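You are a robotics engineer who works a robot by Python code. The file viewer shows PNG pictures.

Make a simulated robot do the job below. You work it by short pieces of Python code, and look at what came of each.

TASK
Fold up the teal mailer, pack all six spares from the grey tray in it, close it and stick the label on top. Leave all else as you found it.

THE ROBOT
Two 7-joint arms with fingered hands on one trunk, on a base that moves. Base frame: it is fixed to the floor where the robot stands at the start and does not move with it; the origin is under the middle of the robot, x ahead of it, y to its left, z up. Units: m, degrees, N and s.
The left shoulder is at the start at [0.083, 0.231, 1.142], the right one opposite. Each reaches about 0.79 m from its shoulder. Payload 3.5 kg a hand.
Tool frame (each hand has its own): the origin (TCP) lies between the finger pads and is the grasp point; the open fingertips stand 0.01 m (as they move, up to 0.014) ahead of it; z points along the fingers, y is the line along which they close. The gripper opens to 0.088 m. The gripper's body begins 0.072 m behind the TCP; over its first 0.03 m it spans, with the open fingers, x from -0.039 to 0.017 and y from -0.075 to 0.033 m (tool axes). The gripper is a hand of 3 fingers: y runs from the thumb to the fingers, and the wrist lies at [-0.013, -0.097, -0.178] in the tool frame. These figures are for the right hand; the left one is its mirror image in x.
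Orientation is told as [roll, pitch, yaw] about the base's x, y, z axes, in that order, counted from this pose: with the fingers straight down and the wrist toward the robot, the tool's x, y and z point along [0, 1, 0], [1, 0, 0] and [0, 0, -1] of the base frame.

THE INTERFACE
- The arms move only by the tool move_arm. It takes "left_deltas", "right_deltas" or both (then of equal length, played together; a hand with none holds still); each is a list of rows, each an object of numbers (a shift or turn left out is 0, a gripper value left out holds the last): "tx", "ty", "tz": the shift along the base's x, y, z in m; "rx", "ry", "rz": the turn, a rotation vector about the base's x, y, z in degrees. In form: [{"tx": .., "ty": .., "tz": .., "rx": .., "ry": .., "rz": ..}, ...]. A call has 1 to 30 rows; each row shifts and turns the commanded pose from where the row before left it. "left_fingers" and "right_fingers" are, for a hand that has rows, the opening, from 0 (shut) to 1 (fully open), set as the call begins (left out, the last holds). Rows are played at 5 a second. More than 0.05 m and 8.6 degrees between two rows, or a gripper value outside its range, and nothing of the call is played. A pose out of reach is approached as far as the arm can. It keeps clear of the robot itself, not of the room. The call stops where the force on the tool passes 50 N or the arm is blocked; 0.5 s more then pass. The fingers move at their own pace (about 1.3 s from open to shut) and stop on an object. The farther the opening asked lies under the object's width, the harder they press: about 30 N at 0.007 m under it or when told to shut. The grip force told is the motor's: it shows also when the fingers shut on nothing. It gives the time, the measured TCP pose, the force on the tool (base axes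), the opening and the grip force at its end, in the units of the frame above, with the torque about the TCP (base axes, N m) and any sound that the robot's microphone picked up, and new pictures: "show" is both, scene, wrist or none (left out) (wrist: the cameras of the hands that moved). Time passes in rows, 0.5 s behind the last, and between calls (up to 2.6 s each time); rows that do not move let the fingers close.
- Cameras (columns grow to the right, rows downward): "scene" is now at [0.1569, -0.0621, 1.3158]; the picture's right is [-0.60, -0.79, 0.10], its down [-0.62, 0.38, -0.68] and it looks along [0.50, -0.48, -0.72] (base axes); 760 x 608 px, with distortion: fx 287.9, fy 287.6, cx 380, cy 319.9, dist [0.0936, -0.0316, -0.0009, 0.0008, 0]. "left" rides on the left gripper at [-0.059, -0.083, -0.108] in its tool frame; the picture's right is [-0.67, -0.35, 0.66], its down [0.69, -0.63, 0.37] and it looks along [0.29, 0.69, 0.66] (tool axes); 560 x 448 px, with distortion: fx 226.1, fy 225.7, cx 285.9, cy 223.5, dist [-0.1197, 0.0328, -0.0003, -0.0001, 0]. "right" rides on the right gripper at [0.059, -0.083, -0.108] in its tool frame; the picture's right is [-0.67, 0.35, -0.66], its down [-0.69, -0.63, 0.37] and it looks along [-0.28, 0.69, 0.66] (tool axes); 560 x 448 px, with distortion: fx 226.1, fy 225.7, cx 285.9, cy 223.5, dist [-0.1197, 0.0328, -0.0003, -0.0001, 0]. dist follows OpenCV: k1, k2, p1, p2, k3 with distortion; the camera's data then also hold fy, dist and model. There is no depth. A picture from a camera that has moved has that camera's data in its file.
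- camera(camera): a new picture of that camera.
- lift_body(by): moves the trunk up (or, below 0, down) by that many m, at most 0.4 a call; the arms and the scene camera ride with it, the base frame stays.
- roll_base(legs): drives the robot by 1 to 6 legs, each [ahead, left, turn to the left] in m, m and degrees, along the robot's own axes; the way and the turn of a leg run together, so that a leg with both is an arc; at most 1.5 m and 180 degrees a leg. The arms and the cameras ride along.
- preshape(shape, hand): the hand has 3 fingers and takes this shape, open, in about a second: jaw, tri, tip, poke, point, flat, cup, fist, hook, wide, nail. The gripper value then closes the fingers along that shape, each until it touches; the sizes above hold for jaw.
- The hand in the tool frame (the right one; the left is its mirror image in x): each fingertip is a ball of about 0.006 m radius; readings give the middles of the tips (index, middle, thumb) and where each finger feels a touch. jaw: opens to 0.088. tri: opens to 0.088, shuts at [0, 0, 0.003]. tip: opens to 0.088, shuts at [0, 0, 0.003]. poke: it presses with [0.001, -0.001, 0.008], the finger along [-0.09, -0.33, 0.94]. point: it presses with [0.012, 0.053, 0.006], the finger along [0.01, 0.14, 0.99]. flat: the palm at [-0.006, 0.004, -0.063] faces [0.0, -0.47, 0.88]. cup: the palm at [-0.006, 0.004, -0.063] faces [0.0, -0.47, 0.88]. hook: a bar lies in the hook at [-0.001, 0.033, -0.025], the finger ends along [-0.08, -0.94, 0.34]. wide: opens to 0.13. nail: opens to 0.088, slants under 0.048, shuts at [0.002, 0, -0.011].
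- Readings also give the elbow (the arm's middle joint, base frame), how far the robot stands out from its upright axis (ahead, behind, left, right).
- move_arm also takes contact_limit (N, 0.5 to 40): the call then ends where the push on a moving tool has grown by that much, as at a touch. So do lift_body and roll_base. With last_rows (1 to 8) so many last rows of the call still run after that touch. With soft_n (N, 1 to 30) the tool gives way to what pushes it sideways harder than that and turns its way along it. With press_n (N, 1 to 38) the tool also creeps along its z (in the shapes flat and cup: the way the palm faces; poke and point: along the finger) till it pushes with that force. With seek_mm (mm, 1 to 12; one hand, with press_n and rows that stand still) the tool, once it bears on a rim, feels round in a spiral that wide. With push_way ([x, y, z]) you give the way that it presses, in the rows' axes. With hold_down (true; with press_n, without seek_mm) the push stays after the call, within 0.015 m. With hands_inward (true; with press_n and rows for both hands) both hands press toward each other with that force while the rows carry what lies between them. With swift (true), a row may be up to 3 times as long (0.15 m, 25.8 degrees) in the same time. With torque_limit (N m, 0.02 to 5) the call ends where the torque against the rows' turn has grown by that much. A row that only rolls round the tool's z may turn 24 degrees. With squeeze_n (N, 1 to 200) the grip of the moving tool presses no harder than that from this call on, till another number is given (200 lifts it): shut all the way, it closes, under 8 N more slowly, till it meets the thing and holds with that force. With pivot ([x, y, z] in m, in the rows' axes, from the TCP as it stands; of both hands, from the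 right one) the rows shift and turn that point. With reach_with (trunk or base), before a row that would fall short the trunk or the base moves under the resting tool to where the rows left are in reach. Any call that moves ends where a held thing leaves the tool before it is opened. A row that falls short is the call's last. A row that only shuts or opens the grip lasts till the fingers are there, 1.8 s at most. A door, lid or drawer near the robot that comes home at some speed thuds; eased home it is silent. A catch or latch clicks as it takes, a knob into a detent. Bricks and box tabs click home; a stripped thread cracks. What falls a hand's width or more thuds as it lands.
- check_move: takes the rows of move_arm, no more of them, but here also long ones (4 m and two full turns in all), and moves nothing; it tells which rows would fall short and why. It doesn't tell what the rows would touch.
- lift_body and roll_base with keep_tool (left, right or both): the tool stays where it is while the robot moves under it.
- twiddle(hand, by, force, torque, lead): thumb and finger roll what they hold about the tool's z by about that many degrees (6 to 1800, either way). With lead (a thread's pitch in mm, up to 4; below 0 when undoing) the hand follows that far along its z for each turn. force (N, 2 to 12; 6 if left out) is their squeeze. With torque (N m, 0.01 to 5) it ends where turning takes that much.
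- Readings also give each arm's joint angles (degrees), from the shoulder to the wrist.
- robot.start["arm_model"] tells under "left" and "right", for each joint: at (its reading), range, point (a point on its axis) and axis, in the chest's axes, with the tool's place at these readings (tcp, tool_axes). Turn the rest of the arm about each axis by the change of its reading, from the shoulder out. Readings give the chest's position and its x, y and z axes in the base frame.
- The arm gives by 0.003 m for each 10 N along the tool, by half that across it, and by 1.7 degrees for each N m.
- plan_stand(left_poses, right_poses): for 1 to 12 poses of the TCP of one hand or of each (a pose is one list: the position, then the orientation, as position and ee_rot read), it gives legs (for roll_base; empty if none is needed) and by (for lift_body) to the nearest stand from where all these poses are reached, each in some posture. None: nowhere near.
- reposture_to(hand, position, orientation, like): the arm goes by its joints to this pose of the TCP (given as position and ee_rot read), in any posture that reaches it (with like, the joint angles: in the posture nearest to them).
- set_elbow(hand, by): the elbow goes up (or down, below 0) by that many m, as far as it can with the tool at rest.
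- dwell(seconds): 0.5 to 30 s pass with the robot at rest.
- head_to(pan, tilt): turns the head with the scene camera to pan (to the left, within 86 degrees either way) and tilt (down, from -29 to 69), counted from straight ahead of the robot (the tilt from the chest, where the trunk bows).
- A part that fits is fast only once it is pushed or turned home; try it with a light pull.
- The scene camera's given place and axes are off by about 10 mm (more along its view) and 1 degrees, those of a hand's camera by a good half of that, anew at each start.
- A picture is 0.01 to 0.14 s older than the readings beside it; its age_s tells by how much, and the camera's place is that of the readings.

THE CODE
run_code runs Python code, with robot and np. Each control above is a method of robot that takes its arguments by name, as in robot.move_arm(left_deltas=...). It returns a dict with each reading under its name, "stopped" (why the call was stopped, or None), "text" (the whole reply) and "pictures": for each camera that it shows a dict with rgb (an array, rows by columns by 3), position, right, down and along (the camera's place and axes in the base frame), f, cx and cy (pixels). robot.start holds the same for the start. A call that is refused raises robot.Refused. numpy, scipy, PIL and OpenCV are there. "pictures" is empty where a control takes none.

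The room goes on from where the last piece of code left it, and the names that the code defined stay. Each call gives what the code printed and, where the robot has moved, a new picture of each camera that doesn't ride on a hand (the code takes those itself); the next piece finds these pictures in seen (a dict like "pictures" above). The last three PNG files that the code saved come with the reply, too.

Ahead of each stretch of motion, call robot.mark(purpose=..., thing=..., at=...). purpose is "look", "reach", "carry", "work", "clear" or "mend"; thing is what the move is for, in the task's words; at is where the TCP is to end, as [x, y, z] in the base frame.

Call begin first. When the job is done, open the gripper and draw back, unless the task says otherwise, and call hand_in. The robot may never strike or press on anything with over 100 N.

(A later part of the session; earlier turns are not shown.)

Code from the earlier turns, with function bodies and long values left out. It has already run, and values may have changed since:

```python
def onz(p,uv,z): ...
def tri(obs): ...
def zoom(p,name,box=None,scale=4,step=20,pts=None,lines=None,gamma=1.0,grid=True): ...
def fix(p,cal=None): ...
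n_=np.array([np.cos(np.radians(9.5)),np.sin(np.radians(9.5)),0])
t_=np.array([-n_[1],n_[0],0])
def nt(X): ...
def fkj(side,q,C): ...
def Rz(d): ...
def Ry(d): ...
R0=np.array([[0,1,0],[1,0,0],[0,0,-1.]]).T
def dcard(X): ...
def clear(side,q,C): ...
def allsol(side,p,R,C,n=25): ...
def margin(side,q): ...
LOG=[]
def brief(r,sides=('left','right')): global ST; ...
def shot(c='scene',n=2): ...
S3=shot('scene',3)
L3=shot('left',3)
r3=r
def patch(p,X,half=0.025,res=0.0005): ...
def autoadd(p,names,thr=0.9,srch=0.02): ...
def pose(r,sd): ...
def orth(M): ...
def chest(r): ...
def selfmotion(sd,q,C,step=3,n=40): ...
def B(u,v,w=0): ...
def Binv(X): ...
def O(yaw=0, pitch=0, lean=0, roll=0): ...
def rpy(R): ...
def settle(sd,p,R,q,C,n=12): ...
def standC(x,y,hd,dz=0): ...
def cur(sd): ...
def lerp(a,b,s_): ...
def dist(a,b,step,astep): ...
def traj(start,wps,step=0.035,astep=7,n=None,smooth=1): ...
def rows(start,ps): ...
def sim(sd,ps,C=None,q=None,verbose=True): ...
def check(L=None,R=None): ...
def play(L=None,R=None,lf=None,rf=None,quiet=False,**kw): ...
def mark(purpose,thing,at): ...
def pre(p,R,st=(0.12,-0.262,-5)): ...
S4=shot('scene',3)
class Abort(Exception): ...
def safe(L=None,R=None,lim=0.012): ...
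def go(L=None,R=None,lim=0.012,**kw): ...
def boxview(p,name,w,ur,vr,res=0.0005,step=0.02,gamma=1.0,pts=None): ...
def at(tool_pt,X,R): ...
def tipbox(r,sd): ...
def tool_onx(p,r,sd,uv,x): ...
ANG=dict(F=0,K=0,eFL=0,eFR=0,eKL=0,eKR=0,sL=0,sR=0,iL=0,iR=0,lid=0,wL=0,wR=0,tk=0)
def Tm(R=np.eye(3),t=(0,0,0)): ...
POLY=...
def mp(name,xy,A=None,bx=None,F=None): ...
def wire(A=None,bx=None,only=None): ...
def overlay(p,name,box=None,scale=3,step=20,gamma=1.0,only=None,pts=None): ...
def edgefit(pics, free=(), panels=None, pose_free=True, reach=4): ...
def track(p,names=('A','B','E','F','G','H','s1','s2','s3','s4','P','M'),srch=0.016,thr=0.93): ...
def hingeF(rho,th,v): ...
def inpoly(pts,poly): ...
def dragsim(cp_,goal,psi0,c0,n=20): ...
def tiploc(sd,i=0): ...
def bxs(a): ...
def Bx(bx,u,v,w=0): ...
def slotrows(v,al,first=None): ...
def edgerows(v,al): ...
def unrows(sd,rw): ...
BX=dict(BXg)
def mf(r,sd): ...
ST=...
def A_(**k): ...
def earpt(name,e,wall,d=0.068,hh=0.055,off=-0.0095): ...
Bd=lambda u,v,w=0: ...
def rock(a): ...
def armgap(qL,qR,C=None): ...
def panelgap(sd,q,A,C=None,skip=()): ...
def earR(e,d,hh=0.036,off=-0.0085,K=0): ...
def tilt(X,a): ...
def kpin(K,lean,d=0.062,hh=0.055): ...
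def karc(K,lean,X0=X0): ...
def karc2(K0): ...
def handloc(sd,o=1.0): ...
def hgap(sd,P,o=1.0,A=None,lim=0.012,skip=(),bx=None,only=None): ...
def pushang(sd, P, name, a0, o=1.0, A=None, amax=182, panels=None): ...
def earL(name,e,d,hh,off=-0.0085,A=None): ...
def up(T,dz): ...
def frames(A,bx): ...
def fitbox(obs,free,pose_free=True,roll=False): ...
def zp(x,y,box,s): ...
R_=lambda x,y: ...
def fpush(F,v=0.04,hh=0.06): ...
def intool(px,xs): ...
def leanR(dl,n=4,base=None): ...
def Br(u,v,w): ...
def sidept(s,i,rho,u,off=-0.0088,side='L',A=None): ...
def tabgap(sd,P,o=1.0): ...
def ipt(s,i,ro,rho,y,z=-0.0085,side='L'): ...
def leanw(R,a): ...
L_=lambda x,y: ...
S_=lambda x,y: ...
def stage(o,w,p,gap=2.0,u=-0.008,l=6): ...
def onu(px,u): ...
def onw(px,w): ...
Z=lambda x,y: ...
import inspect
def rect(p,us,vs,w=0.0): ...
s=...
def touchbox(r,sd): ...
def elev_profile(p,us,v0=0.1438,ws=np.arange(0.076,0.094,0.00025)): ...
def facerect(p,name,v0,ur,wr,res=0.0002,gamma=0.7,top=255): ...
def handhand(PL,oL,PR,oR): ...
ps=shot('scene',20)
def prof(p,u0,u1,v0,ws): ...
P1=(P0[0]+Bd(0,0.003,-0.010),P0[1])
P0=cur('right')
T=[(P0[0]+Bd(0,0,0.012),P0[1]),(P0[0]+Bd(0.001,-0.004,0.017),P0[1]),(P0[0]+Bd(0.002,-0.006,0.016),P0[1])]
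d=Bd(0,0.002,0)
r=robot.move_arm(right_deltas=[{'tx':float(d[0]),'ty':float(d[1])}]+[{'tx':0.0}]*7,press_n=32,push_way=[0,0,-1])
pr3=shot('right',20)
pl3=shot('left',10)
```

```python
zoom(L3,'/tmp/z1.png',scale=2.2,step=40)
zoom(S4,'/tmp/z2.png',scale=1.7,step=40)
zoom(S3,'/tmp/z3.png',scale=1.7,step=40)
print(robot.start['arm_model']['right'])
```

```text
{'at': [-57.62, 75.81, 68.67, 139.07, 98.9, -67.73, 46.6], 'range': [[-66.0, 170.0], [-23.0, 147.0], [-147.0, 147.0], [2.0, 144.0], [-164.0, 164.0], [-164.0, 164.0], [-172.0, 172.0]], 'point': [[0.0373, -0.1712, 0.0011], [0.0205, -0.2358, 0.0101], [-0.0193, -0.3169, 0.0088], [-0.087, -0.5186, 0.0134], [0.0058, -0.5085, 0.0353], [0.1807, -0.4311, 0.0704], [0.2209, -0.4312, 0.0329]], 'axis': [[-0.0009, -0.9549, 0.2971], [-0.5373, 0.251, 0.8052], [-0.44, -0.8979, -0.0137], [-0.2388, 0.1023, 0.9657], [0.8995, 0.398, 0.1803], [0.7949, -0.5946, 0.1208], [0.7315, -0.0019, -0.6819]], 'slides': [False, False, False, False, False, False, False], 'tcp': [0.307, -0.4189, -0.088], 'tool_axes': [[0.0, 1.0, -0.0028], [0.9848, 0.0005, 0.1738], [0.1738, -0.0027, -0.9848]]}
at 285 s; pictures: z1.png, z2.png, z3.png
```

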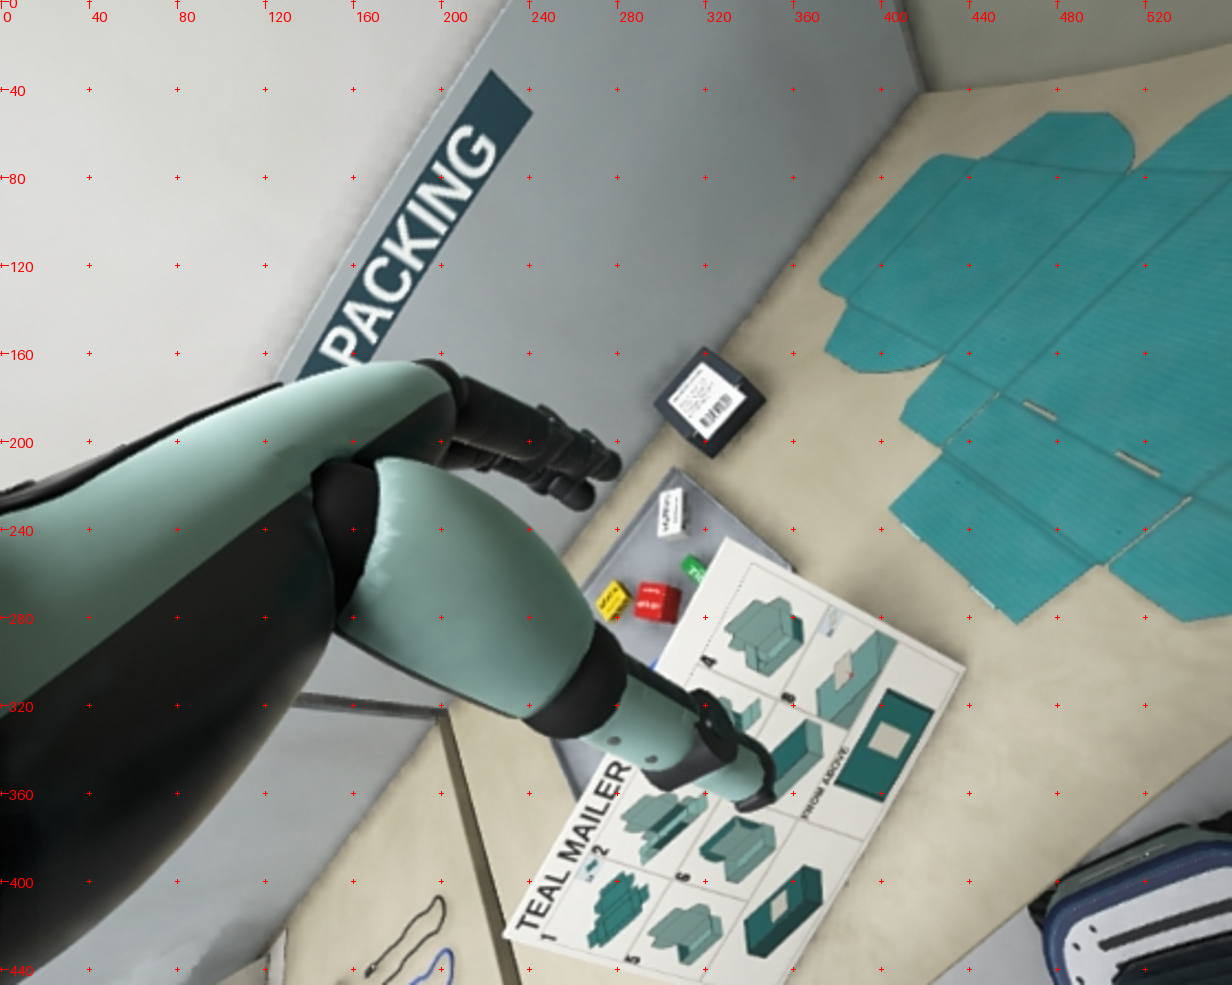

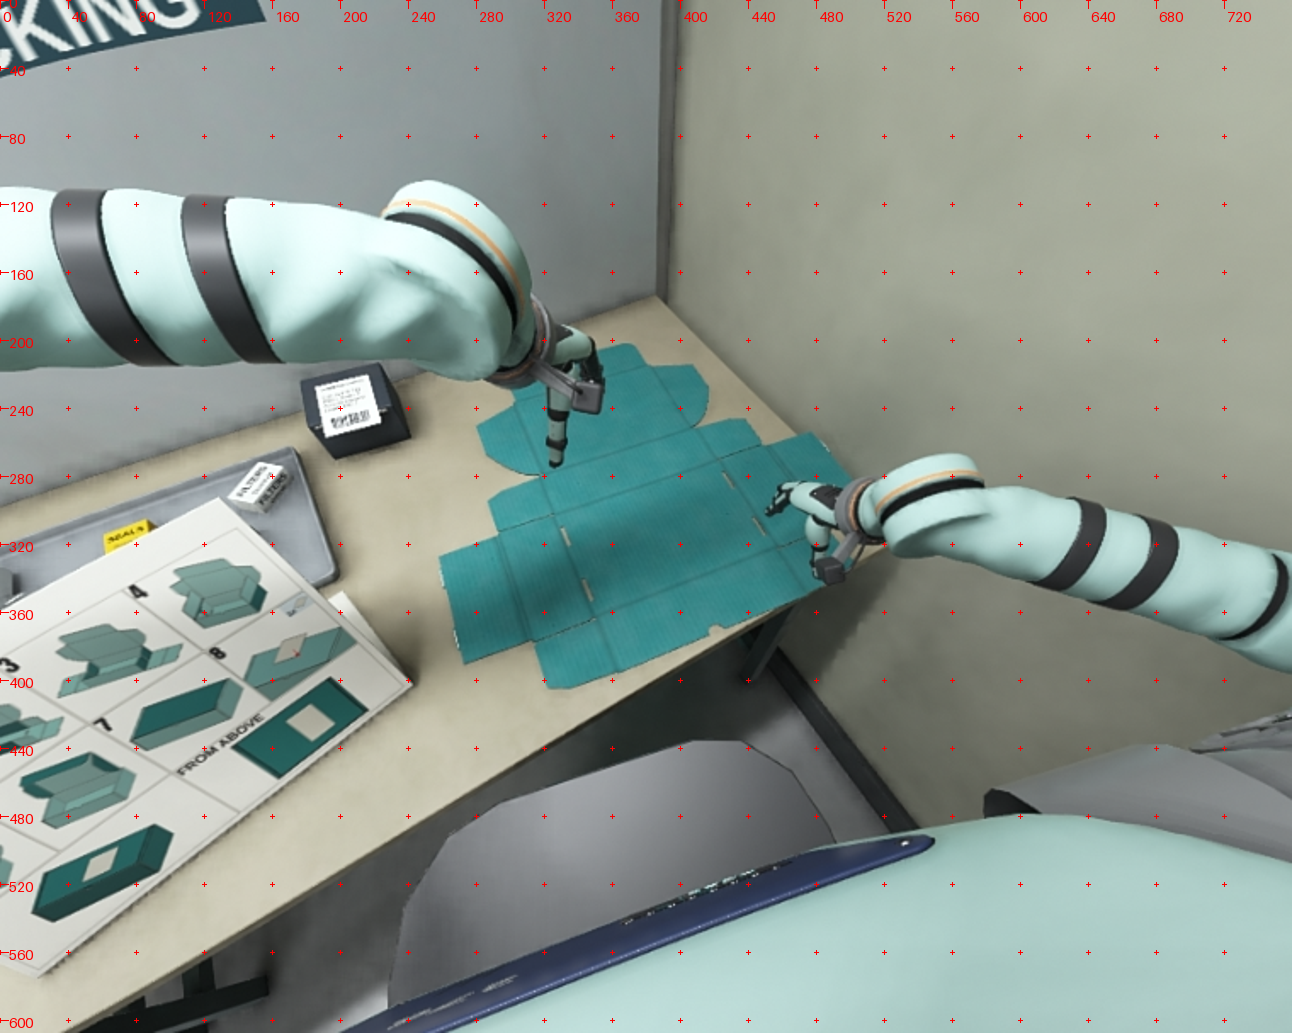

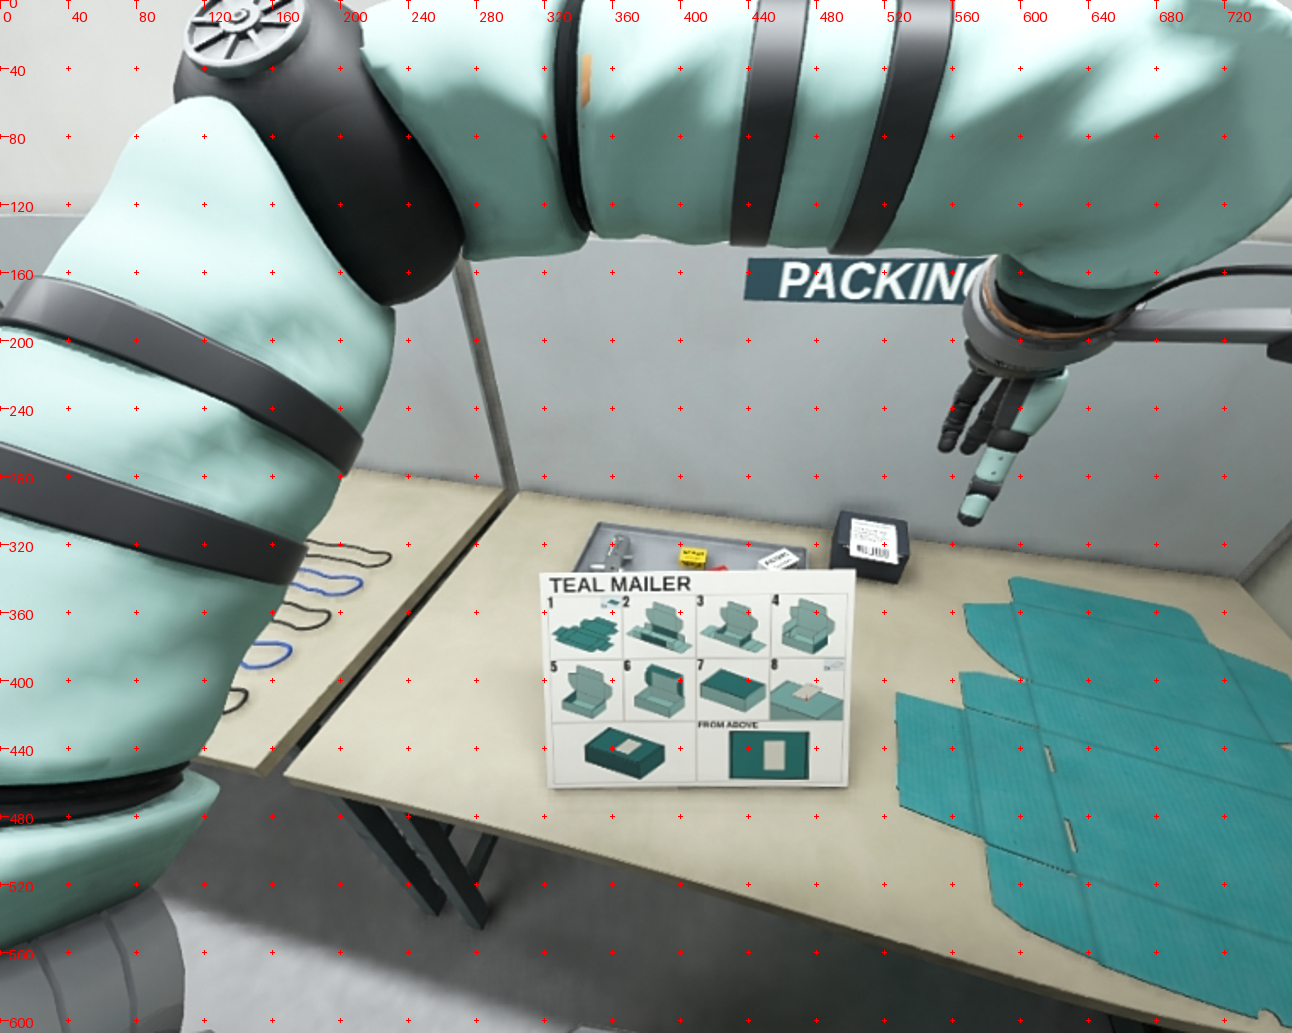

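```python
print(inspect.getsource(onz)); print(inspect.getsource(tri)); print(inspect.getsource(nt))
def Z(p,px,z): 
    X=onz(fix(p),px,z); return np.round(X,3),np.round(nt(X),3)
print('filters',Z(L3,(305,232),0.88),Z(S4,(151,283),0.88),Z(S3,(458,327),0.88))
print('seals',Z(L3,(277,272),0.885),Z(S4,(75,313),0.885),Z(S3,(408,325),0.885))
print('red',Z(L3,(297,273),0.895),Z(S3,(422,335),0.895))
print('green',Z(L3,(315,259),0.88))
print('blue',Z(L3,(297,302),0.875))
print('metal',Z(S3,(365,325),0.87),Z(S4,(3,342),0.87))
for nm,r_ in (('start',s),('r3',r3),('now',ST)):
    print(nm,r_['chest position'],r_['chest axes'],r_['robot x, y, heading'],r_['stands out'],r_['trunk travel left (down, up)'])
for X in ([0.85,0.11,0.875],[0.82,0.27,0.875],[0.80,0.42,0.865]):
    for ee in ([0,0,10],[0,-25,10]):
        try:
            a=robot.plan_stand(left_poses=[X+ee]); print(X,ee,a['text'][:300])
        except Exception as e: print(e)
```

```text
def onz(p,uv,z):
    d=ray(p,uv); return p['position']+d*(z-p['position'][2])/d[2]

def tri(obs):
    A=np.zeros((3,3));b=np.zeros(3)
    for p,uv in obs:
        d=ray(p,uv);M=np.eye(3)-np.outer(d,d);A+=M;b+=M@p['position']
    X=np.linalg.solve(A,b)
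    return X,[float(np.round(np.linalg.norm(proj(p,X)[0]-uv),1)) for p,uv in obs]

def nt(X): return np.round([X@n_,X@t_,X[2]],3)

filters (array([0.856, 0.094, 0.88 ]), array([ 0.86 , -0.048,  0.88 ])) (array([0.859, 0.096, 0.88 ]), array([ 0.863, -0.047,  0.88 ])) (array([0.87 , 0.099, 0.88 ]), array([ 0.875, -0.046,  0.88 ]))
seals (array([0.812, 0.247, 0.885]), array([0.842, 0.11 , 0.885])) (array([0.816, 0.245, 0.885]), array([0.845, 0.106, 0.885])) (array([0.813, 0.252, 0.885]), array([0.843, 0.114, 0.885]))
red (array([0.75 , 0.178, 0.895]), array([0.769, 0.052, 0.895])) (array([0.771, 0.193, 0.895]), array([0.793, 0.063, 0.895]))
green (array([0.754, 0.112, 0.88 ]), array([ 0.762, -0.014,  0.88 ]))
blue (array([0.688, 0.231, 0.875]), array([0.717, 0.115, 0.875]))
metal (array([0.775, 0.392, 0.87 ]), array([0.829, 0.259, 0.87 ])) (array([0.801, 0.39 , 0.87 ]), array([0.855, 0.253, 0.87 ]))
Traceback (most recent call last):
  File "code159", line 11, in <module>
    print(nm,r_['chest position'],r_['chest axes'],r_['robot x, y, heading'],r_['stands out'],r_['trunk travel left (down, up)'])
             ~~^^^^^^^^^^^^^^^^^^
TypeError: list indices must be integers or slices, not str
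at 285 s; pictures: none, as the robot has not moved
```

```python
print(type(s),type(r3))
s=robot.start if 'chest position' in robot.start else LOG[0]
for nm,r_ in (('start',s),('r3',r3),('now',ST)):
    print(nm,r_['chest position'],r_['chest axes'],r_['robot x, y, heading'],r_['stands out'],r_['trunk travel left (down, up)'])
for X in ([0.86,0.095,0.875],[0.815,0.247,0.875],[0.79,0.39,0.865]):
    for ee in ([0,0,10],[0,-25,10]):
        try:
            a=robot.plan_stand(left_poses=[X+ee]); print(X,ee,a['text'][:400])
        except Exception as e: print(e)
seenC={}
for r_ in LOG:
    k=tuple(np.round(r_['trunk travel left (down, up)'],2)); 
    if k not in seenC: seenC[k]=1; print(k,r_['chest position'],r_['robot x, y, heading'],r_['stands out'],r_['chest axes'][2])
```

```text
<class 'list'> <class 'dict'>
start [0.024, -0.002, 1.1212] [[0.9849, 0.0003, -0.173], [0.0, 1.0, 0.0016], [0.173, -0.0016, 0.9849]] [-0.0005, -0.0003, 0.0] [0.533, 0.23, 0.315, 0.587] [-0.2, 0.255]
r3 [-0.0205, -0.0024, 1.2839] [[0.9996, 0.0001, -0.027], [0.0, 1.0, 0.0018], [0.027, -0.0018, 0.9996]] [-0.0005, -0.0003, 0.0] [0.533, 0.23, 0.312, 0.602] [-0.36, 0.095]
now [-0.0358, -0.272, 1.2397] [[0.9979, 0.0328, -0.0551], [-0.0328, 0.9995, 0.0], [0.0551, 0.0019, 0.9985]] [-0.0274, -0.2725, 1.8] [0.593, 0.25, 0.336, 0.444] [-0.315, 0.139]
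[0.86, 0.095, 0.875] [0, 0, 10] legs: [[0.225, 0.0, 0.0]]
by: -0.2
[0.86, 0.095, 0.875] [0, -25, 10] legs: [[0.15, 0.0, 0.0]]
by: -0.2
[0.815, 0.247, 0.875] [0, 0, 10] legs: [[0.225, 0.075, 0.0]]
by: -0.2
[0.815, 0.247, 0.875] [0, -25, 10] legs: [[0.15, 0.075, 0.0]]
by: -0.2
[0.79, 0.39, 0.865] [0, 0, 10] legs: [[0.225, 0.3, 0.0]]
by: -0.1
[0.79, 0.39, 0.865] [0, -25, 10] legs: [[0.15, 0.15, 0.0]]
by: -0.2
(np.float64(-0.36), np.float64(0.1)) [-0.0205, -0.0024, 1.2839] [-0.0005, -0.0003, 0.0] [0.533, 0.23, 0.312, 0.602] [0.027, -0.0018, 0.9996]
(np.float64(-0.36), np.float64(0.09)) [-0.0468, -0.2742, 1.2857] [-0.0275, -0.2726, 1.8] [0.516, 0.249, 0.308, 0.499] [0.0248, 0.0, 0.9997]
(np.float64(-0.32), np.float64(0.14)) [-0.034, -0.2734, 1.2406] [-0.0273, -0.2726, 1.8] [0.704, 0.25, 0.332, 0.469] [0.0555, 0.0007, 0.9985]
at 285 s; pictures: scene
```

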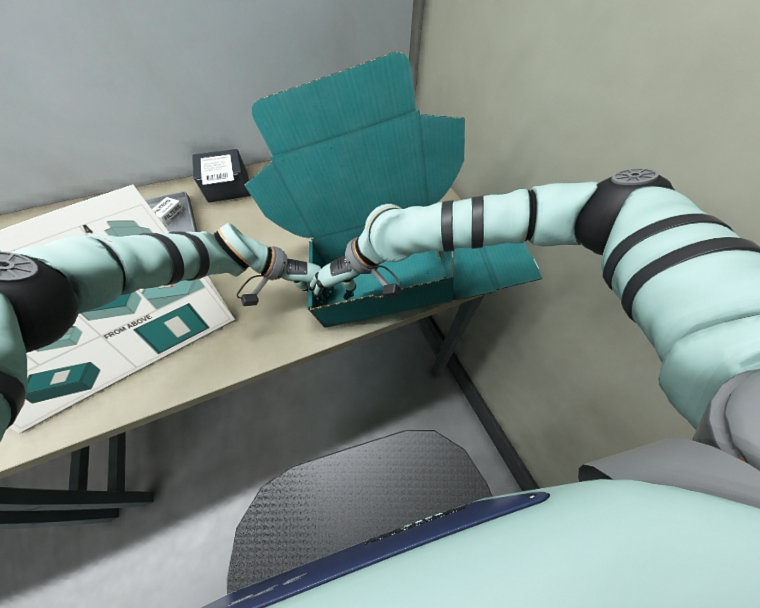

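```python
s=robot.start
BX0=dict(BX); BX0['roll']=0.0
def setbx(n,t,psi):
    BX.update(c=n*n_+t*t_+np.array([0,0,0.852]),psi=psi,roll=0.0)
FT=np.array([-0.002,0.0497,0.003])   # mid fingertips, open right jaw
def keyR():
    K=[]
    for sa,(y,p,l),u in ((0,(10,55,0),-0.07),(25,(20,50,5),-0.07),(50,(45,35,15),-0.06),(75,(70,22,20),-0.05),(90,(85,14,20),-0.04)):
        X=mp('iR',np.array([[0.048,-u*-1,-0.0085]]),A=A_(sR=sa,iR=0))[0]
        Xb=Binv(X); X=B(u,Xb[1],Xb[2]); K.append(at(FT,X,O(y,p,l)))
    for i,(y,p,l) in ((45,(90,14,15)),(90,(90,14,10))):
        X=mp('iR',np.array([[0.055,0,-0.0085]]),A=A_(sR=90,iR=i))[0]; Xb=Binv(X); K.append(at(FT,B(-0.02,Xb[1],Xb[2]),O(y,p,l)))
    K.append((B(0,-0.122,0.05),O(90,8,6))); K.append((B(0,-0.1388,0.022),O(90,10,6)))
    return K
Cn=chest(ST)
for (n,t,psi) in ((0.44,-0.46,-6),(0.47,-0.45,-20),(0.485,-0.44,-30),(0.49,-0.42,-40)):
    setbx(n,t,psi); K=keyR(); T=traj(K[0],K[1:],step=0.03,astep=8)
    for dt in (0,0.1):
        C=(Cn[0]+dt*t_,Cn[1]); q,e=settle('right',*K[0],np.array([20,30,-30,100,20,-80,90.]),C,20)
        print((n,t,psi),dt,end=' '); sim('right',T,C=C,q=q)
    print('   L hold',end=' '); sim('left',traj(cur('left'),[(B(-0.008,0.1388,0.02),O(-90,2,8))]))
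BX.update(BX0)
```

```text
(0.44, -0.46, -6) 0 sim right 16 rows, err 0.084 margin 2 {'wall': -0.005, 'card': 0.412, 'table': 0.054, 'back': 0.652} [  95.   55. -145.   96.  -89.  -28.  170.] [ 0.29 -0.66  1.29]
(0.44, -0.46, -6) 0.1 sim right 16 rows, err 0.000 margin 41 {'wall': 0.027, 'card': 0.44, 'table': 0.059, 'back': 0.599} [ 53.  56. -67.  43. -61.  80.  46.] [ 0.22 -0.6   1.15]
   L hold sim left 2 rows, err 0.000 margin 35 {'wall': 0.52, 'card': 0.071, 'table': 0.057, 'back': 0.496} [  85.   23. -112.   52.  -28.   43.   71.] [ 0.31 -0.01  1.2 ]
(0.47, -0.45, -20) 0 sim right 16 rows, err 0.105 margin 2 {'wall': -0.006, 'card': 0.406, 'table': 0.059, 'back': 0.61} [  96.   53. -145.   97.  -74.  -28.  170.] [ 0.29 -0.65  1.3 ]
(0.47, -0.45, -20) 0.1 sim right 16 rows, err 0.083 margin 2 {'wall': 0.094, 'card': 0.382, 'table': 0.056, 'back': 0.645} [  93.   62. -145.   93.  -83.  -27.  170.] [ 0.25 -0.59  1.29]
   L hold sim left 3 rows, err 0.042 margin 21 {'wall': 0.519, 'card': 0.058, 'table': 0.055, 'back': 0.452} [ 79.  15. -96.  27. -50.  71.  51.] [ 0.3  -0.04  1.17]
(0.485, -0.44, -30) 0 sim right 16 rows, err 0.000 margin 14 {'wall': -0.004, 'card': 0.394, 'table': 0.059, 'back': 0.612} [  80.   62. -117.   92.   42.   10.   31.] [ 0.26 -0.7   1.25]
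(0.485, -0.44, -30) 0.1 sim right 16 rows, err 0.110 margin 2 {'wall': 0.094, 'card': 0.401, 'table': 0.097, 'back': 0.62} [  83.   76. -122.   92.  -98.   -7.  170.] [ 0.2  -0.64  1.28]
   L hold sim left 4 rows, err 0.086 margin 19 {'wall': 0.519, 'card': 0.056, 'table': 0.054, 'back': 0.444} [ 80.  16. -92.  27. -53.  76.  42.] [ 0.31 -0.04  1.18]
(0.49, -0.42, -40) 0 sim right 16 rows, err 0.000 margin 4 {'wall': 0.016, 'card': 0.361, 'table': 0.059, 'back': 0.623} [ 36.  57. -54. 102.  63. -36.  10.] [ 0.18 -0.73  1.11]
(0.49, -0.42, -40) 0.1 sim right 16 rows, err 0.000 margin 13 {'wall': 0.093, 'card': 0.36, 'table': 0.059, 'back': 0.623} [ 51.  72. -78.  93. 108. -14. -35.] [ 0.17 -0.66  1.19]
   L hold sim left 5 rows, err 0.119 margin 15 {'wall': 0.52, 'card': 0.055, 'table': 0.054, 'back': 0.438} [ 82.  17. -92.  27. -55.  81.  32.] [ 0.31 -0.04  1.19]
at 285 s; pictures: none, as the robot has not moved
```

```python
overlay(ps,'/tmp/z1.png',box=(300,215,480,335),scale=6.5,step=10,gamma=0.7,only=['base','F','K','eFR','eKR','sR','sL'])
zoom(ps,'/tmp/z2.png',box=(415,220,475,320),scale=11,step=10,gamma=0.7)
print(POLY['F'],POLY['K'],POLY['sR'],POLY['lid'],POLY['wR'],POLY['tk'],POLY['eFR'],POLY['eKR'],POLY['iR'])
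```

```text
[(0, -0.1397), (0.0815, -0.1397), (0.0815, -0.0105), (0.071, 0), (0.0815, 0.0105), (0.0815, 0.1397), (0, 0.1397)] [(0, -0.1397), (0.0825, -0.1397), (0.0825, 0.1397), (0, 0.1397)] [(0, -0.0915), (0.0825, -0.0915), (0.0825, 0.0915), (0, 0.0915)] [(0, -0.132), (0.181, -0.132), (0.181, 0.132), (0, 0.132)] [[0.    0.002]
 [0.02  0.008]
 [0.04  0.025]
 [0.06  0.054]
 [0.074 0.08 ]
 [0.074 0.146]
 [0.    0.174]] [(0, -0.128), (0.062, -0.127), (0.077, -0.112), (0.077, 0.112), (0.062, 0.127), (0, 0.128)] [[ 0.     -0.003 ]
 [ 0.0885 -0.003 ]
 [ 0.0885 -0.064 ]
 [ 0.064  -0.076 ]
 [ 0.     -0.0795]] [[0.     0.003 ]
 [0.0885 0.003 ]
 [0.0885 0.064 ]
 [0.064  0.076 ]
 [0.     0.0795]] [(0, -0.088), (0.082, -0.0853), (0.082, 0.0853), (0, 0.088)]
at 285 s; pictures: z1.png, z2.png
```

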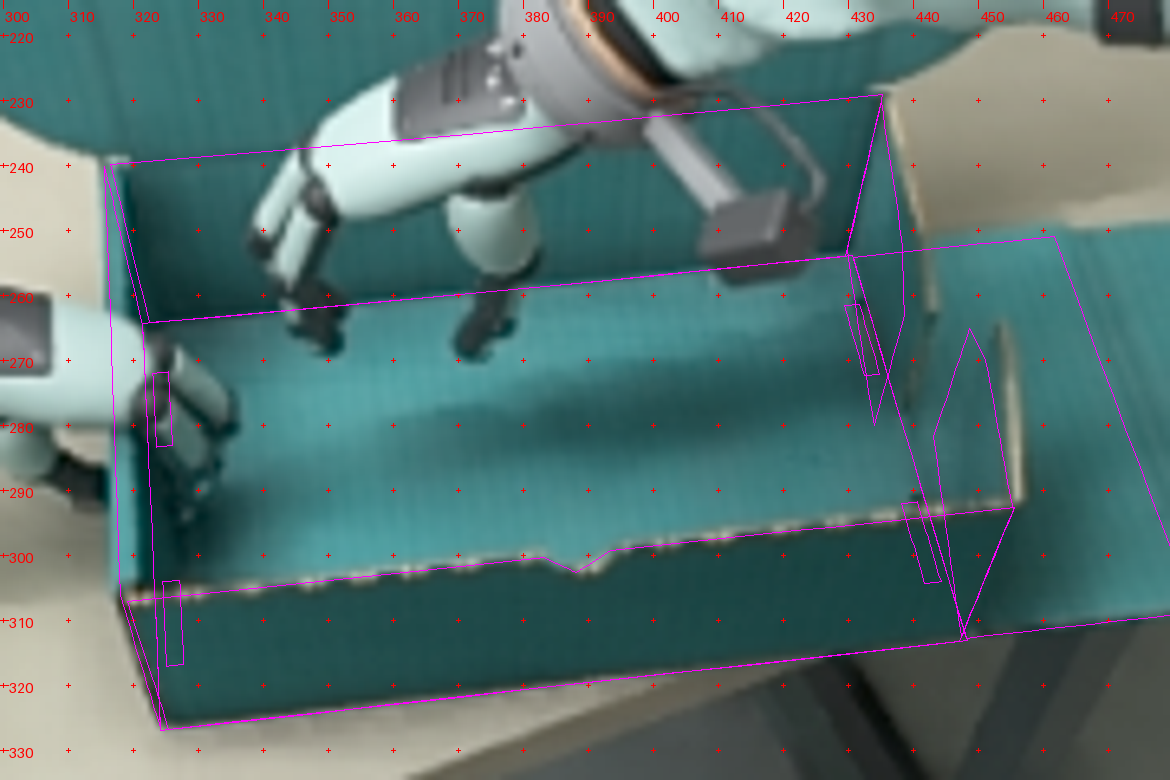

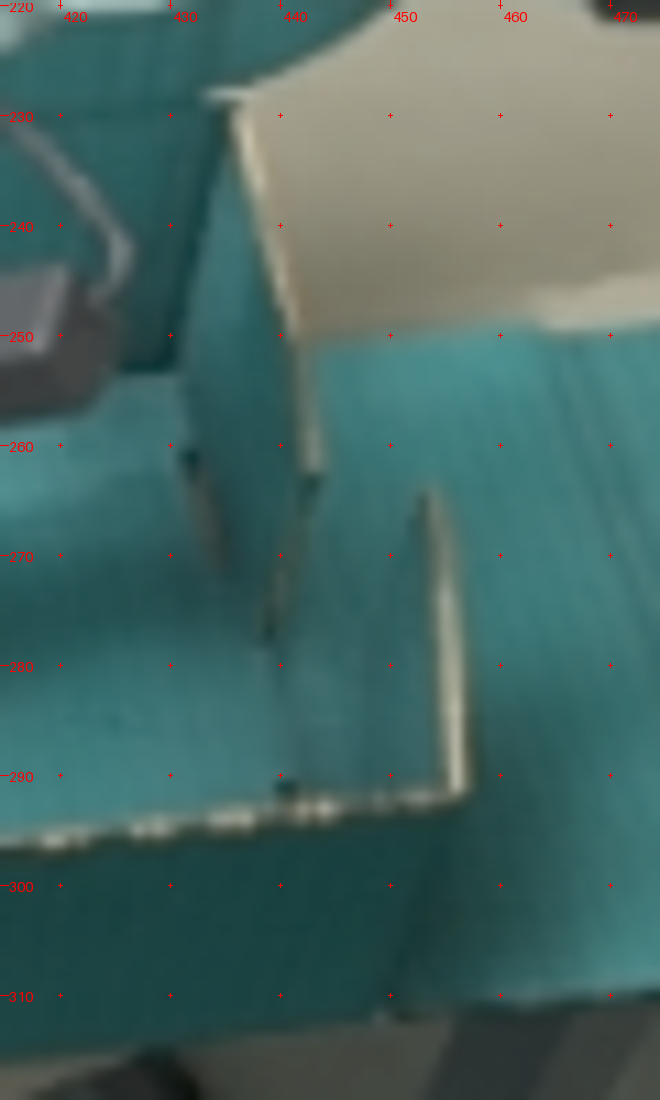

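```python
ANG.update(eFR=77,eKR=91,iL=180,sL=90)
P0=cur('right')
T=[(P0[0]+Bd(0,-dv,dw),P0[1]) for dv,dw in ((0.004,0.002),(0.009,0.004),(0.014,0.006),(0.019,0.009),(0.025,0.016),(0.032,0.035))]
PW=(0.19*n_-0.60*t_+np.array([0,0,0.975]),Rz(25)@Ry(-10)@R0)
T+=traj(T[-1],[(B(-0.065,0.05,0.135),O(80,6,5)),(B(-0.13,-0.07,0.145),O(50,8,2)),PW],step=0.04,astep=7)
for k in range(0,len(T),2): print(k,Binv(T[k][0]).round(3),hgap('right',T[k],0.4,lim=0.015),handhand(cur('left'),0.05,T[k],0.4)[0])
mark('clear','teal mailer: left wall',PW[0])
r=go(R=T)
brief(r,['left']); print(mf(r,'left') if 'left_mean force' in r else r['left_force'],Binv(r['left_position']).round(4))
ps=shot('scene',10); overlay(ps,'/tmp/z1.png',box=(240,80,540,345),scale=4,step=20,gamma=0.7)
```

```text
0 [-0.057  0.105  0.067] {'eFL': (-1.6, 'index15'), 'sL': (0.2, 'index20'), 'tL': (-6.8, 'index20'), 'iL': (-8.4, 'index15')} 8.9
2 [-0.057  0.095  0.071] {'eFL': (9.2, 'index15'), 'sL': (11.0, 'index20'), 'tL': (3.0, 'index15'), 'iL': (2.0, 'index15')} 9.9
4 [-0.057  0.084  0.081] {} 13.3
6 [-0.064  0.055  0.127] {} 55.6
8 [-0.09   0.003  0.139] {} 111.8
10 [-0.119 -0.05   0.142] {} 169.2
12 [-0.152 -0.114  0.136] {} 235.2
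14 [-0.185 -0.18   0.123] {} 305.2
sim right 15 rows err 0.006 margin 2 {'wall': -0.005, 'card': 0.244, 'table': 0.107, 'back': 0.613} [-33.  96.   1. 142.  30. -30.  68.] [ 0.   -0.81  1.27]
Traceback (most recent call last):
  File "code163", line 8, in <module>
    r=go(R=T)
  File "code23", line 20, in go
    safe(L,R,lim); return play(L,R,**kw)
    ~~~~^^^^^^^^^
  File "code23", line 13, in safe
    if min(worst.values())<lim: raise Abort('clearance '+sd)
                                ^^^^^^^^^^^^^^^^^^^^^^^^^^^^
Abort: clearance right
at 285 s; pictures: none, as the robot has not moved
```

```python
def sideR(sa,i,rho,u,off=-0.0085):
    X=mp('iR',np.array([[rho,0,off]]),A=A_(sR=sa,iR=i))[0]; Xb=Binv(X); return B(u,Xb[1],Xb[2])
def keyR(dy=0,ln=0):
    K=[]
    K.append((B(-0.035,-0.19,0.07),O(90+dy,10,0)))
    K.append((B(-0.08,-0.08,0.06),O(90+dy,10,-10)))
    K.append((B(-0.03,-0.27,0.12),O(90+dy,25,0)))
    K.append(at(FT,B(0,-0.335,0.01),O(90+dy,45,0)))
    K.append(at(FT,B(0,-0.29,-0.025),O(90+dy,50,0)))
    for sa,p in ((25,42),(50,32),(75,22),(90,14)): K.append(at(FT,sideR(sa,0,0.05,0),O(90+dy*(1-sa/90),p,ln)))
    for i in (45,90): K.append(at(FT,sideR(90,i,0.055,0),O(90,14,ln)))
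    K.append((B(0,-0.122,0.05),O(90,8,ln))); K.append((B(0,-0.1388,0.025),O(90,3,ln)))
    return K
Cn=chest(ST); P0=cur('right')
for (n,t,psi) in ((0.49,-0.43,-50),(0.49,-0.43,-62),(0.49,-0.41,-75),(0.52,-0.43,-62)):
    setbx(n,t,psi); K=keyR(); T=traj(P0,[(P0[0]+[0,-0.05,0.08],P0[1])]+K,step=0.03,astep=8)
    for dn,dt,dz in ((0,0,0),(0,0.06,0),(-0.05,0.05,0)):
        C=(Cn[0]+dt*t_+dn*n_+[0,0,dz],Cn[1]); q=np.array(ST['right_joint angles'],float); rec=[]
        for p,R in T:
            q,e=settle('right',p,R,q,C,1); rec.append((clear('right',q,C)['wall'],e,margin('right',q),abs(q[5])))
        rec=np.array(rec); print((n,t,psi),(dn,dt,dz),'wall %.3f at %d/%d err %.3f margin %.0f min|q6| %.0f'%(rec[:,0].min(),rec[:,0].argmin(),len(rec),rec[:,1].max(),rec[:,2].min(),rec[:,3].min()),q.round(0),end='  L:')
        qL,e=settle('left',B(-0.0925,0.04,0.02),O(0,3,0),np.array(ST['left_joint angles'],float),C,10); print(round(e,3),qL.round(0),round(clear('left',qL,C)['card'],3))
BX.update(BX0)
```

```text
(0.49, -0.43, -50) (0, 0, 0) wall 0.002 at 30/37 err 0.000 margin 10 min|q6| 0 [ 35.  55. -51. 105.  62. -52.  31.]  L:0.0 [  96.   21. -131.   70.   41.    2.   80.] 0.111
(0.49, -0.43, -50) (0, 0.06, 0) wall 0.054 at 29/37 err 0.000 margin 17 min|q6| 0 [ 40.  65. -58. 102.  70. -39.  21.]  L:0.0 [  98.    9. -137.   58.   29.    6.  102.] 0.111
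(0.49, -0.43, -50) (-0.05, 0.05, 0) wall 0.046 at 29/37 err 0.000 margin 22 min|q6| 2 [ 53.  60. -71.  91.  77. -34.  18.]  L:0.0 [  84.   10. -114.   36.  -43.   25.  138.] 0.111
(0.49, -0.43, -62) (0, 0, 0) wall 0.050 at 6/38 err 0.009 margin 2 min|q6| 2 [ 24.  41. -38. 111.  49. -73.  47.]  L:0.0 [  86.   23. -115.   55.  -30.   23.  117.] 0.085
(0.49, -0.43, -62) (0, 0.06, 0) wall 0.078 at 32/38 err 0.000 margin 3 min|q6| 3 [ 27.  55. -42. 109.  54. -59.  44.]  L:0.0 [  82.   12. -105.   41.  -48.   31.  125.] 0.085
(0.49, -0.43, -62) (-0.05, 0.05, 0) wall 0.076 at 31/38 err 0.000 margin 9 min|q6| 1 [ 35.  49. -45.  99.  57. -58.  40.]  L:0.024 [ 74.   9. -79.  27. -73.  44. 116.] 0.091
(0.49, -0.41, -75) (0, 0, 0) wall 0.069 at 4/39 err 0.018 margin 2 min|q6| 3 [ 10.   3. -18. 112.  27. -93.  37.]  L:0.0 [ 75.  17. -87.  30. -59.  55.  92.] 0.05
(0.49, -0.41, -75) (0, 0.06, 0) wall 0.099 at 5/39 err 0.023 margin 2 min|q6| 13 [  17.   30.  -33.  115.  162.   89. -170.]  L:0.012 [ 75.   7. -80.  20. -67.  56.  94.] 0.051
(0.49, -0.41, -75) (-0.05, 0.05, 0) wall 0.111 at 5/39 err 0.000 margin 2 min|q6| 18 [ 32.  37. -42. 103.  44. -78.  63.]  L:0.05 [ 76.   2. -73.   6. -68.  62.  82.] 0.066
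(0.52, -0.43, -62) (0, 0, 0) wall 0.052 at 16/38 err 0.000 margin 3 min|q6| 5 [ 33.  44. -46. 105.  51. -66.  50.]  L:0.0 [ 78.  19. -97.  39. -52.  38. 115.] 0.072
(0.52, -0.43, -62) (0, 0.06, 0) wall 0.081 at 31/38 err 0.000 margin 7 min|q6| 2 [ 32.  52. -44. 103.  57. -58.  41.]  L:0.005 [ 78.   0. -96.  11. -50.  47. 106.] 0.072
(0.52, -0.43, -62) (-0.05, 0.05, 0) wall 0.079 at 31/38 err 0.000 margin 13 min|q6| 2 [ 39.  47. -46.  91.  60. -56.  36.]  L:0.049 [ 75.  -0. -70.   6. -73.  52.  99.] 0.081
at 285 s; pictures: none, as the robot has not moved
```

```python
def simd(sd,T,C=None,q=None,every=1):
    C=C or chest(ST); q=np.array(ST[sd+'_joint angles'] if q is None else q,float)
    for k,(p,R) in enumerate(T):
        q,e=settle(sd,p,R,q,C,1); c=clear(sd,q,C); pts=fkj(sd,q,C)[2]
        if k%every==0 or k==len(T)-1: print(k,nt(p),q.round(0),'e%.3f'%e,'wall %.3f card %.3f'%(c['wall'],c['card']),'elb',nt(pts[3]),'wr',nt(pts[6]))
    return q
setbx(0.505,-0.425,-60); K=keyR(); 
PW=(0.26*n_-0.575*t_+np.array([0,0,0.975]),Rz(25)@Ry(-5)@R0)
K[2]=(B(-0.02,-0.25,0.10),O(90,20,0))
T=traj(P0,[(P0[0]+[0,-0.05,0.08],P0[1]),PW]+K,step=0.04,astep=8)
simd('right',T)
for nm,X in (('front R corner',B(-0.0925,-0.1425,0)),('back R',B(0.0925,-0.1425,0)),('wing',B(0.0925,-0.206,0.2)),('front L',B(-0.0925,0.1425,0)),('tip',B(0,-0.314,0))): print(nm,nt(X))
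BX.update(BX0)
```

```text
0 [ 0.389 -0.378  0.951] [ 67.  50. -75.  99.  98. -43. -14.] e0.000 wall 0.104 card 0.271 elb [ 0.168 -0.696  1.185] wr [ 0.365 -0.449  1.08 ]
1 [ 0.383 -0.401  0.981] [ 66.  55. -70. 104. 101. -48. -11.] e0.000 wall 0.083 card 0.304 elb [ 0.151 -0.717  1.194] wr [ 0.357 -0.472  1.11 ]
2 [ 0.366 -0.431  0.994] [ 62.  62. -65. 111.  95. -48.  -1.] e0.000 wall 0.058 card 0.340 elb [ 0.122 -0.742  1.198] wr [ 0.333 -0.499  1.122]
3 [ 0.349 -0.455  0.991] [ 56.  66. -61. 117.  87. -48.  10.] e0.000 wall 0.040 card 0.365 elb [ 0.093 -0.76   1.194] wr [ 0.308 -0.519  1.118]
4 [ 0.331 -0.479  0.988] [ 49.  71. -57. 123.  79. -49.  22.] e0.000 wall 0.025 card 0.391 elb [ 0.064 -0.775  1.193] wr [ 0.283 -0.538  1.115]
5 [ 0.313 -0.502  0.984] [ 43.  75. -53. 127.  72. -50.  32.] e0.000 wall 0.013 card 0.417 elb [ 0.034 -0.787  1.193] wr [ 0.259 -0.557  1.112]
6 [ 0.296 -0.526  0.981] [ 35.  79. -47. 131.  66. -51.  42.] e0.000 wall 0.005 card 0.442 elb [ 0.005 -0.795  1.196] wr [ 0.235 -0.574  1.109]
7 [ 0.278 -0.55   0.978] [ 27.  83. -42. 134.  60. -52.  52.] e0.000 wall -0.001 card 0.468 elb [-0.023 -0.801  1.202] wr [ 0.213 -0.591  1.106]
8 [ 0.273 -0.547  0.962] [ 21.  78. -38. 136.  52. -58.  63.] e0.000 wall 0.003 card 0.463 elb [-0.031 -0.797  1.172] wr [ 0.202 -0.582  1.089]
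9 [ 0.289 -0.514  0.947] [ 22.  67. -40. 134.  49. -64.  63.] e0.000 wall 0.022 card 0.425 elb [-0.011 -0.778  1.125] wr [ 0.216 -0.551  1.071]
10 [ 0.305 -0.48   0.932] [ 24.  58. -43. 130.  45. -68.  62.] e0.000 wall 0.046 card 0.386 elb [ 0.009 -0.754  1.088] wr [ 0.231 -0.521  1.055]
11 [ 0.329 -0.449  0.923] [ 27.  51. -45. 125.  44. -68.  60.] e0.000 wall 0.071 card 0.349 elb [ 0.033 -0.729  1.064] wr [ 0.254 -0.495  1.044]
12 [ 0.356 -0.421  0.917] [ 31.  45. -46. 118.  45. -67.  59.] e0.000 wall 0.094 card 0.315 elb [ 0.059 -0.706  1.052] wr [ 0.283 -0.472  1.037]
13 [ 0.38  -0.397  0.917] [ 34.  41. -47. 112.  45. -64.  58.] e0.000 wall 0.113 card 0.289 elb [ 0.078 -0.687  1.047] wr [ 0.307 -0.456  1.033]
14 [ 0.352 -0.42   0.927] [ 28.  46. -44. 120.  42. -63.  59.] e0.000 wall 0.090 card 0.323 elb [ 0.046 -0.71   1.049] wr [ 0.273 -0.477  1.04 ]
15 [ 0.322 -0.445  0.935] [ 21.  51. -41. 128.  38. -62.  59.] e0.000 wall 0.068 card 0.360 elb [ 0.008 -0.732  1.055] wr [ 0.238 -0.499  1.046]
16 [ 0.292 -0.47   0.944] [ 13.  57. -37. 134.  34. -59.  58.] e0.000 wall 0.049 card 0.398 elb [-0.033 -0.751  1.068] wr [ 0.202 -0.522  1.051]
17 [ 0.261 -0.493  0.936] [  1.  60. -32. 138.  23. -48.  56.] e0.000 wall 0.042 card 0.430 elb [-0.09  -0.758  1.075] wr [ 0.163 -0.544  1.037]
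18 [ 0.233 -0.511  0.917] [-13.  59. -27. 136.   8. -32.  52.] e0.000 wall 0.052 card 0.457 elb [-0.15  -0.748  1.076] wr [ 0.127 -0.564  1.007]
19 [ 0.208 -0.525  0.889] [-25.  52. -21. 130.  -5. -13.  46.] e0.000 wall 0.083 card 0.479 elb [-0.203 -0.717  1.066] wr [ 0.094 -0.581  0.966]
20 [ 0.183 -0.538  0.86 ] [-32.  44. -17. 121. -14.   6.  36.] e0.000 wall 0.121 card 0.505 elb [-0.242 -0.679  1.055] wr [ 0.063 -0.597  0.925]
21 [ 0.166 -0.549  0.829] [-34.  38. -15. 110. -16.  25.  24.] e0.000 wall 0.149 card 0.525 elb [-0.254 -0.651  1.04 ] wr [ 0.04 -0.61  0.88]
22 [ 0.189 -0.541  0.801] [-27.  34. -18.  99. -14.  34.  16.] e0.000 wall 0.161 card 0.507 elb [-0.225 -0.639  1.012] wr [ 0.06  -0.603  0.841]
23 [ 0.206 -0.535  0.83 ] [-27.  38. -19. 108.  -7.  21.  19.] e0.000 wall 0.143 card 0.490 elb [-0.221 -0.657  1.021] wr [ 0.079 -0.596  0.877]
24 [ 0.214 -0.532  0.869] [-27.  43. -19. 119.  -1.   6.  25.] e0.000 wall 0.119 card 0.484 elb [-0.219 -0.681  1.039] wr [ 0.09  -0.591  0.926]
25 [ 0.228 -0.526  0.906] [-23.  50. -18. 129.   8. -12.  33.] e0.000 wall 0.090 card 0.475 elb [-0.198 -0.71   1.054] wr [ 0.111 -0.584  0.976]
26 [ 0.25  -0.518  0.938] [-14.  56. -20. 136.  19. -32.  41.] e0.000 wall 0.060 card 0.461 elb [-0.152 -0.74   1.065] wr [ 0.14  -0.573  1.023]
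27 [ 0.279 -0.507  0.963] [  1.  59. -24. 137.  33. -50.  49.] e0.000 wall 0.042 card 0.443 elb [-0.087 -0.758  1.075] wr [ 0.179 -0.558  1.061]
28 [ 0.312 -0.495  0.979] [ 18.  59. -30. 134.  48. -65.  55.] e0.000 wall 0.040 card 0.418 elb [-0.016 -0.76   1.087] wr [ 0.224 -0.541  1.091]
29 [ 0.349 -0.481  0.978] [ 27.  55. -35. 127.  51. -68.  55.] e0.000 wall 0.055 card 0.389 elb [ 0.027 -0.745  1.083] wr [ 0.265 -0.526  1.092]
30 [ 0.374 -0.472  0.95 ] [ 29.  50. -39. 119.  47. -64.  52.] e0.000 wall 0.072 card 0.362 elb [ 0.043 -0.728  1.068] wr [ 0.29  -0.517  1.065]
31 [ 0.388 -0.468  0.913] [ 31.  47. -43. 111.  48. -63.  49.] e0.000 wall 0.086 card 0.339 elb [ 0.059 -0.714  1.061] wr [ 0.312 -0.51   1.034]
32 [ 0.375 -0.474  0.877] [ 32.  46. -46. 107.  51. -65.  48.] e0.000 wall 0.090 card 0.332 elb [ 0.063 -0.71   1.06 ] wr [ 0.313 -0.51   1.007]
front R corner [ 0.339 -0.388  0.852]
back R [ 0.404 -0.562  0.852]
wing [ 0.344 -0.584  1.052]
front L [ 0.606 -0.288  0.852]
tip [ 0.211 -0.535  0.852]
at 285 s; pictures: none, as the robot has not moved
```

```python
bx_,by_,bh_=ST['robot x, y, heading']
def movedC(dn,dt,dh,dz=0):
    b=np.array([bx_,by_,0]); return (b+dn*n_+dt*t_+Rz(dh)@(Cn[0]-b)+[0,0,dz],Rz(dh)@Cn[1])
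PLs=(B(-0.0925,0.04,0.02),O(0,3,0))
for (n,t,psi) in ((0.505,-0.425,-60),(0.50,-0.44,-55)):
  setbx(n,t,psi); K=keyR(); K[2]=(B(-0.02,-0.25,0.10),O(90,20,0))
  T=traj(P0,[(P0[0]+[0,-0.05,0.08],P0[1]),PW]+K,step=0.04,astep=8)
  for st in ((0,0.08,0),(0,0.08,-12),(0.02,0.10,-12),(0.03,0.12,-15),(0.0,0.06,-20),(0.04,0.10,0)):
    C=movedC(*st); q=np.array(ST['right_joint angles'],float); rec=[]
    for p,R in T:
        q,e=settle('right',p,R,q,C,1); rec.append((clear('right',q,C)['wall'],e,q[3],q[0]))
    rec=np.array(rec); print((n,t,psi),st,'wall %.3f err %.3f q4max %.0f q1min %.0f'%(rec[:,0].min(),rec[:,1].max(),rec[:,2].max(),rec[:,3].min()),end='  L:')
    q=np.array(ST['left_joint angles'],float)
    for P in (PLs,(B(-0.0925,0.04,0.02),O(0,3,0)),at([0.002,0.024,0.003],B(0.03,-0.136,0.09),O(-30,0,0))):
        q,e=settle('left',*P,q,C,10); print(round(e,3),q[[1,3,6]].round(0),round(clear('left',q,C)['card'],3),end=' |')
    print()
BX.update(BX0)
```

```text
(0.505, -0.425, -60) (0, 0.08, 0) wall 0.073 err 0.000 q4max 131 q1min -32  L:0.0 [ -5.  67. 111.] 0.243 |0.0 [  0.  27. -28.] 0.078 |0.019 [-17.  23. -33.] 0.254 |
(0.505, -0.425, -60) (0, 0.08, -12) wall 0.083 err 0.000 q4max 124 q1min -9  L:0.0 [  7.  81. 119.] 0.196 |0.0 [26. 60. -3.] 0.075 |0.0 [  3.  47. -18.] 0.214 |
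(0.505, -0.425, -60) (0.02, 0.1, -12) wall 0.100 err 0.000 q4max 125 q1min -10  L:0.0 [  2.  77. 121.] 0.19 |0.0 [25. 63.  3.] 0.071 |0.0 [ -0.  45. -16.] 0.209 |
(0.505, -0.425, -60) (0.03, 0.12, -15) wall 0.124 err 0.000 q4max 122 q1min -1  L:0.0 [  1.  76. 123.] 0.181 |0.0 [27. 67. 10.] 0.067 |0.0 [  1.  47. -13.] 0.198 |
(0.505, -0.425, -60) (0.0, 0.06, -20) wall 0.083 err 0.000 q4max 120 q1min 6  L:0.0 [ 18.  94. 125.] 0.164 |0.0 [44. 76.  7.] 0.07 |0.0 [21. 69. -5.] 0.167 |
(0.505, -0.425, -60) (0.04, 0.1, 0) wall 0.093 err 0.000 q4max 133 q1min -40  L:0.0 [-11.  67. 114.] 0.221 |0.0 [ 6. 46. -9.] 0.078 |0.005 [-21.  13. -38.] 0.252 |
(0.5, -0.44, -55) (0, 0.08, 0) wall 0.073 err 0.000 q4max 126 q1min -24  L:0.0 [ -5.  67. 111.] 0.243 |0.0 [  3.  38. -11.] 0.103 |0.052 [-21.   4. -39.] 0.258 |
(0.5, -0.44, -55) (0, 0.08, -12) wall 0.078 err 0.000 q4max 118 q1min 11  L:0.0 [  7.  81. 119.] 0.196 |0.0 [25. 64. 11.] 0.095 |0.0 [ -2.  39. -16.] 0.237 |
(0.5, -0.44, -55) (0.02, 0.1, -12) wall 0.096 err 0.000 q4max 119 q1min 9  L:0.0 [  2.  77. 121.] 0.19 |0.0 [23. 66. 17.] 0.091 |0.0 [ -6.  36. -15.] 0.234 |
(0.5, -0.44, -55) (0.03, 0.12, -15) wall 0.125 err 0.000 q4max 115 q1min -11  L:0.0 [  1.  76. 123.] 0.181 |0.0 [25. 69. 23.] 0.088 |0.0 [ -5.  37. -12.] 0.225 |
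(0.5, -0.44, -55) (0.0, 0.06, -20) wall 0.071 err 0.000 q4max 114 q1min 29  L:0.0 [ 18.  94. 125.] 0.164 |0.0 [41. 80. 20.] 0.09 |0.0 [17. 65. -0.] 0.18 |
(0.5, -0.44, -55) (0.04, 0.1, 0) wall 0.093 err 0.000 q4max 130 q1min -34  L:0.0 [-11.  67. 114.] 0.221 |0.0 [ 6. 51.  5.] 0.099 |0.015 [-21.  15. -34.] 0.266 |
at 285 s; pictures: none, as the robot has not moved
```

```python
P0=cur('right')
T=[(P0[0]+Bd(0,-dv,dw),P0[1]) for dv,dw in ((0.004,0.002),(0.009,0.004),(0.014,0.006),(0.019,0.009),(0.025,0.016),(0.032,0.035))]
PH=(B(-0.05,-0.015,0.125),O(55,6,2))
T+=traj(T[-1],[(B(-0.055,0.05,0.125),O(76,6,5)),PH],step=0.04,astep=7)
for k in range(4,len(T)): print(k,Binv(T[k][0]).round(3),hgap('right',T[k],0.4,lim=0.02),handhand(cur('left'),0.05,T[k],0.4)[0])
mark('clear','teal mailer: left wall',PH[0])
r=go(R=T)
brief(r,['left']); print(r['left_force'],Binv(r['left_position']).round(4))
ps=shot('scene',10); overlay(ps,'/tmp/z1.png',box=(240,80,540,345),scale=4,step=20,gamma=0.7)
```

```text
4 [-0.057  0.084  0.081] {'tL': (16.6, 'index10'), 'iL': (15.8, 'index10')} 13.3
5 [-0.057  0.077  0.1  ] {} 23.5
6 [-0.056  0.062  0.114] {} 40.0
7 [-0.055  0.045  0.123] {} 57.7
8 [-0.053  0.026  0.125] {} 73.7
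9 [-0.052  0.005  0.125] {} 90.2
10 [-0.05  -0.015  0.125] {} 108.5
sim right 11 rows err 0.000 margin 28 {'wall': 0.042, 'card': 0.244, 'table': 0.107, 'back': 0.613} [ 43.  62. -48. 116.  74. -56.  29.] [ 0.2  -0.74  1.14]
t 288.2 stopped: None
  right [0.4364, -0.4111, 0.9777] [-1.8, -6.9, 49.1] F [-0.5, -0.3, -0.1] T [-0.01, 0.0, 0.01] gap 0.035 0.2 jaw
    q [62.1, 69.8, -73.1, 118.2, 67.1, -41.0, 38.5] elb [0.221, -0.741, 1.2195] {'wall': 0.035, 'card': 0.374, 'table': 0.167, 'back': 0.649}
  >> left_touch: [[-0.0058, 0.006, 0.0021], [0.0102, 0.006, 0.0018], [-0.0002, -0.0048, 0.002]]
  >> right joints allow a turn about the tool's z of: [90.0, -10.0]
    box right [-0.0526 -0.0151  0.1257] miss mm [-2.6  0.2  0.7]
t 288.2 stopped: None
  left [0.4982, -0.2626, 0.8683] [5.6, -12.1, -97.4] F [-0.5, 3.1, 9.4] T [0.25, 0.02, 0.04] gap 0.0106 14.1 jaw
    q [81.5, 23.2, -111.0, 51.8, -16.2, 47.8, 58.4] elb [0.3079, -0.0065, 1.1827] {'wall': 0.518, 'card': 0.066, 'table': 0.054, 'back': 0.501}
  >> left_touch: [[-0.0058, 0.006, 0.0021], [0.0102, 0.006, 0.0018], [-0.0002, -0.0048, 0.002]]
  >> right joints allow a turn about the tool's z of: [90.0, -10.0]
[-0.5, 3.1, 9.4] [-0.0079  0.1394  0.0163]
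at 288 s; pictures: scene, z1.png
```

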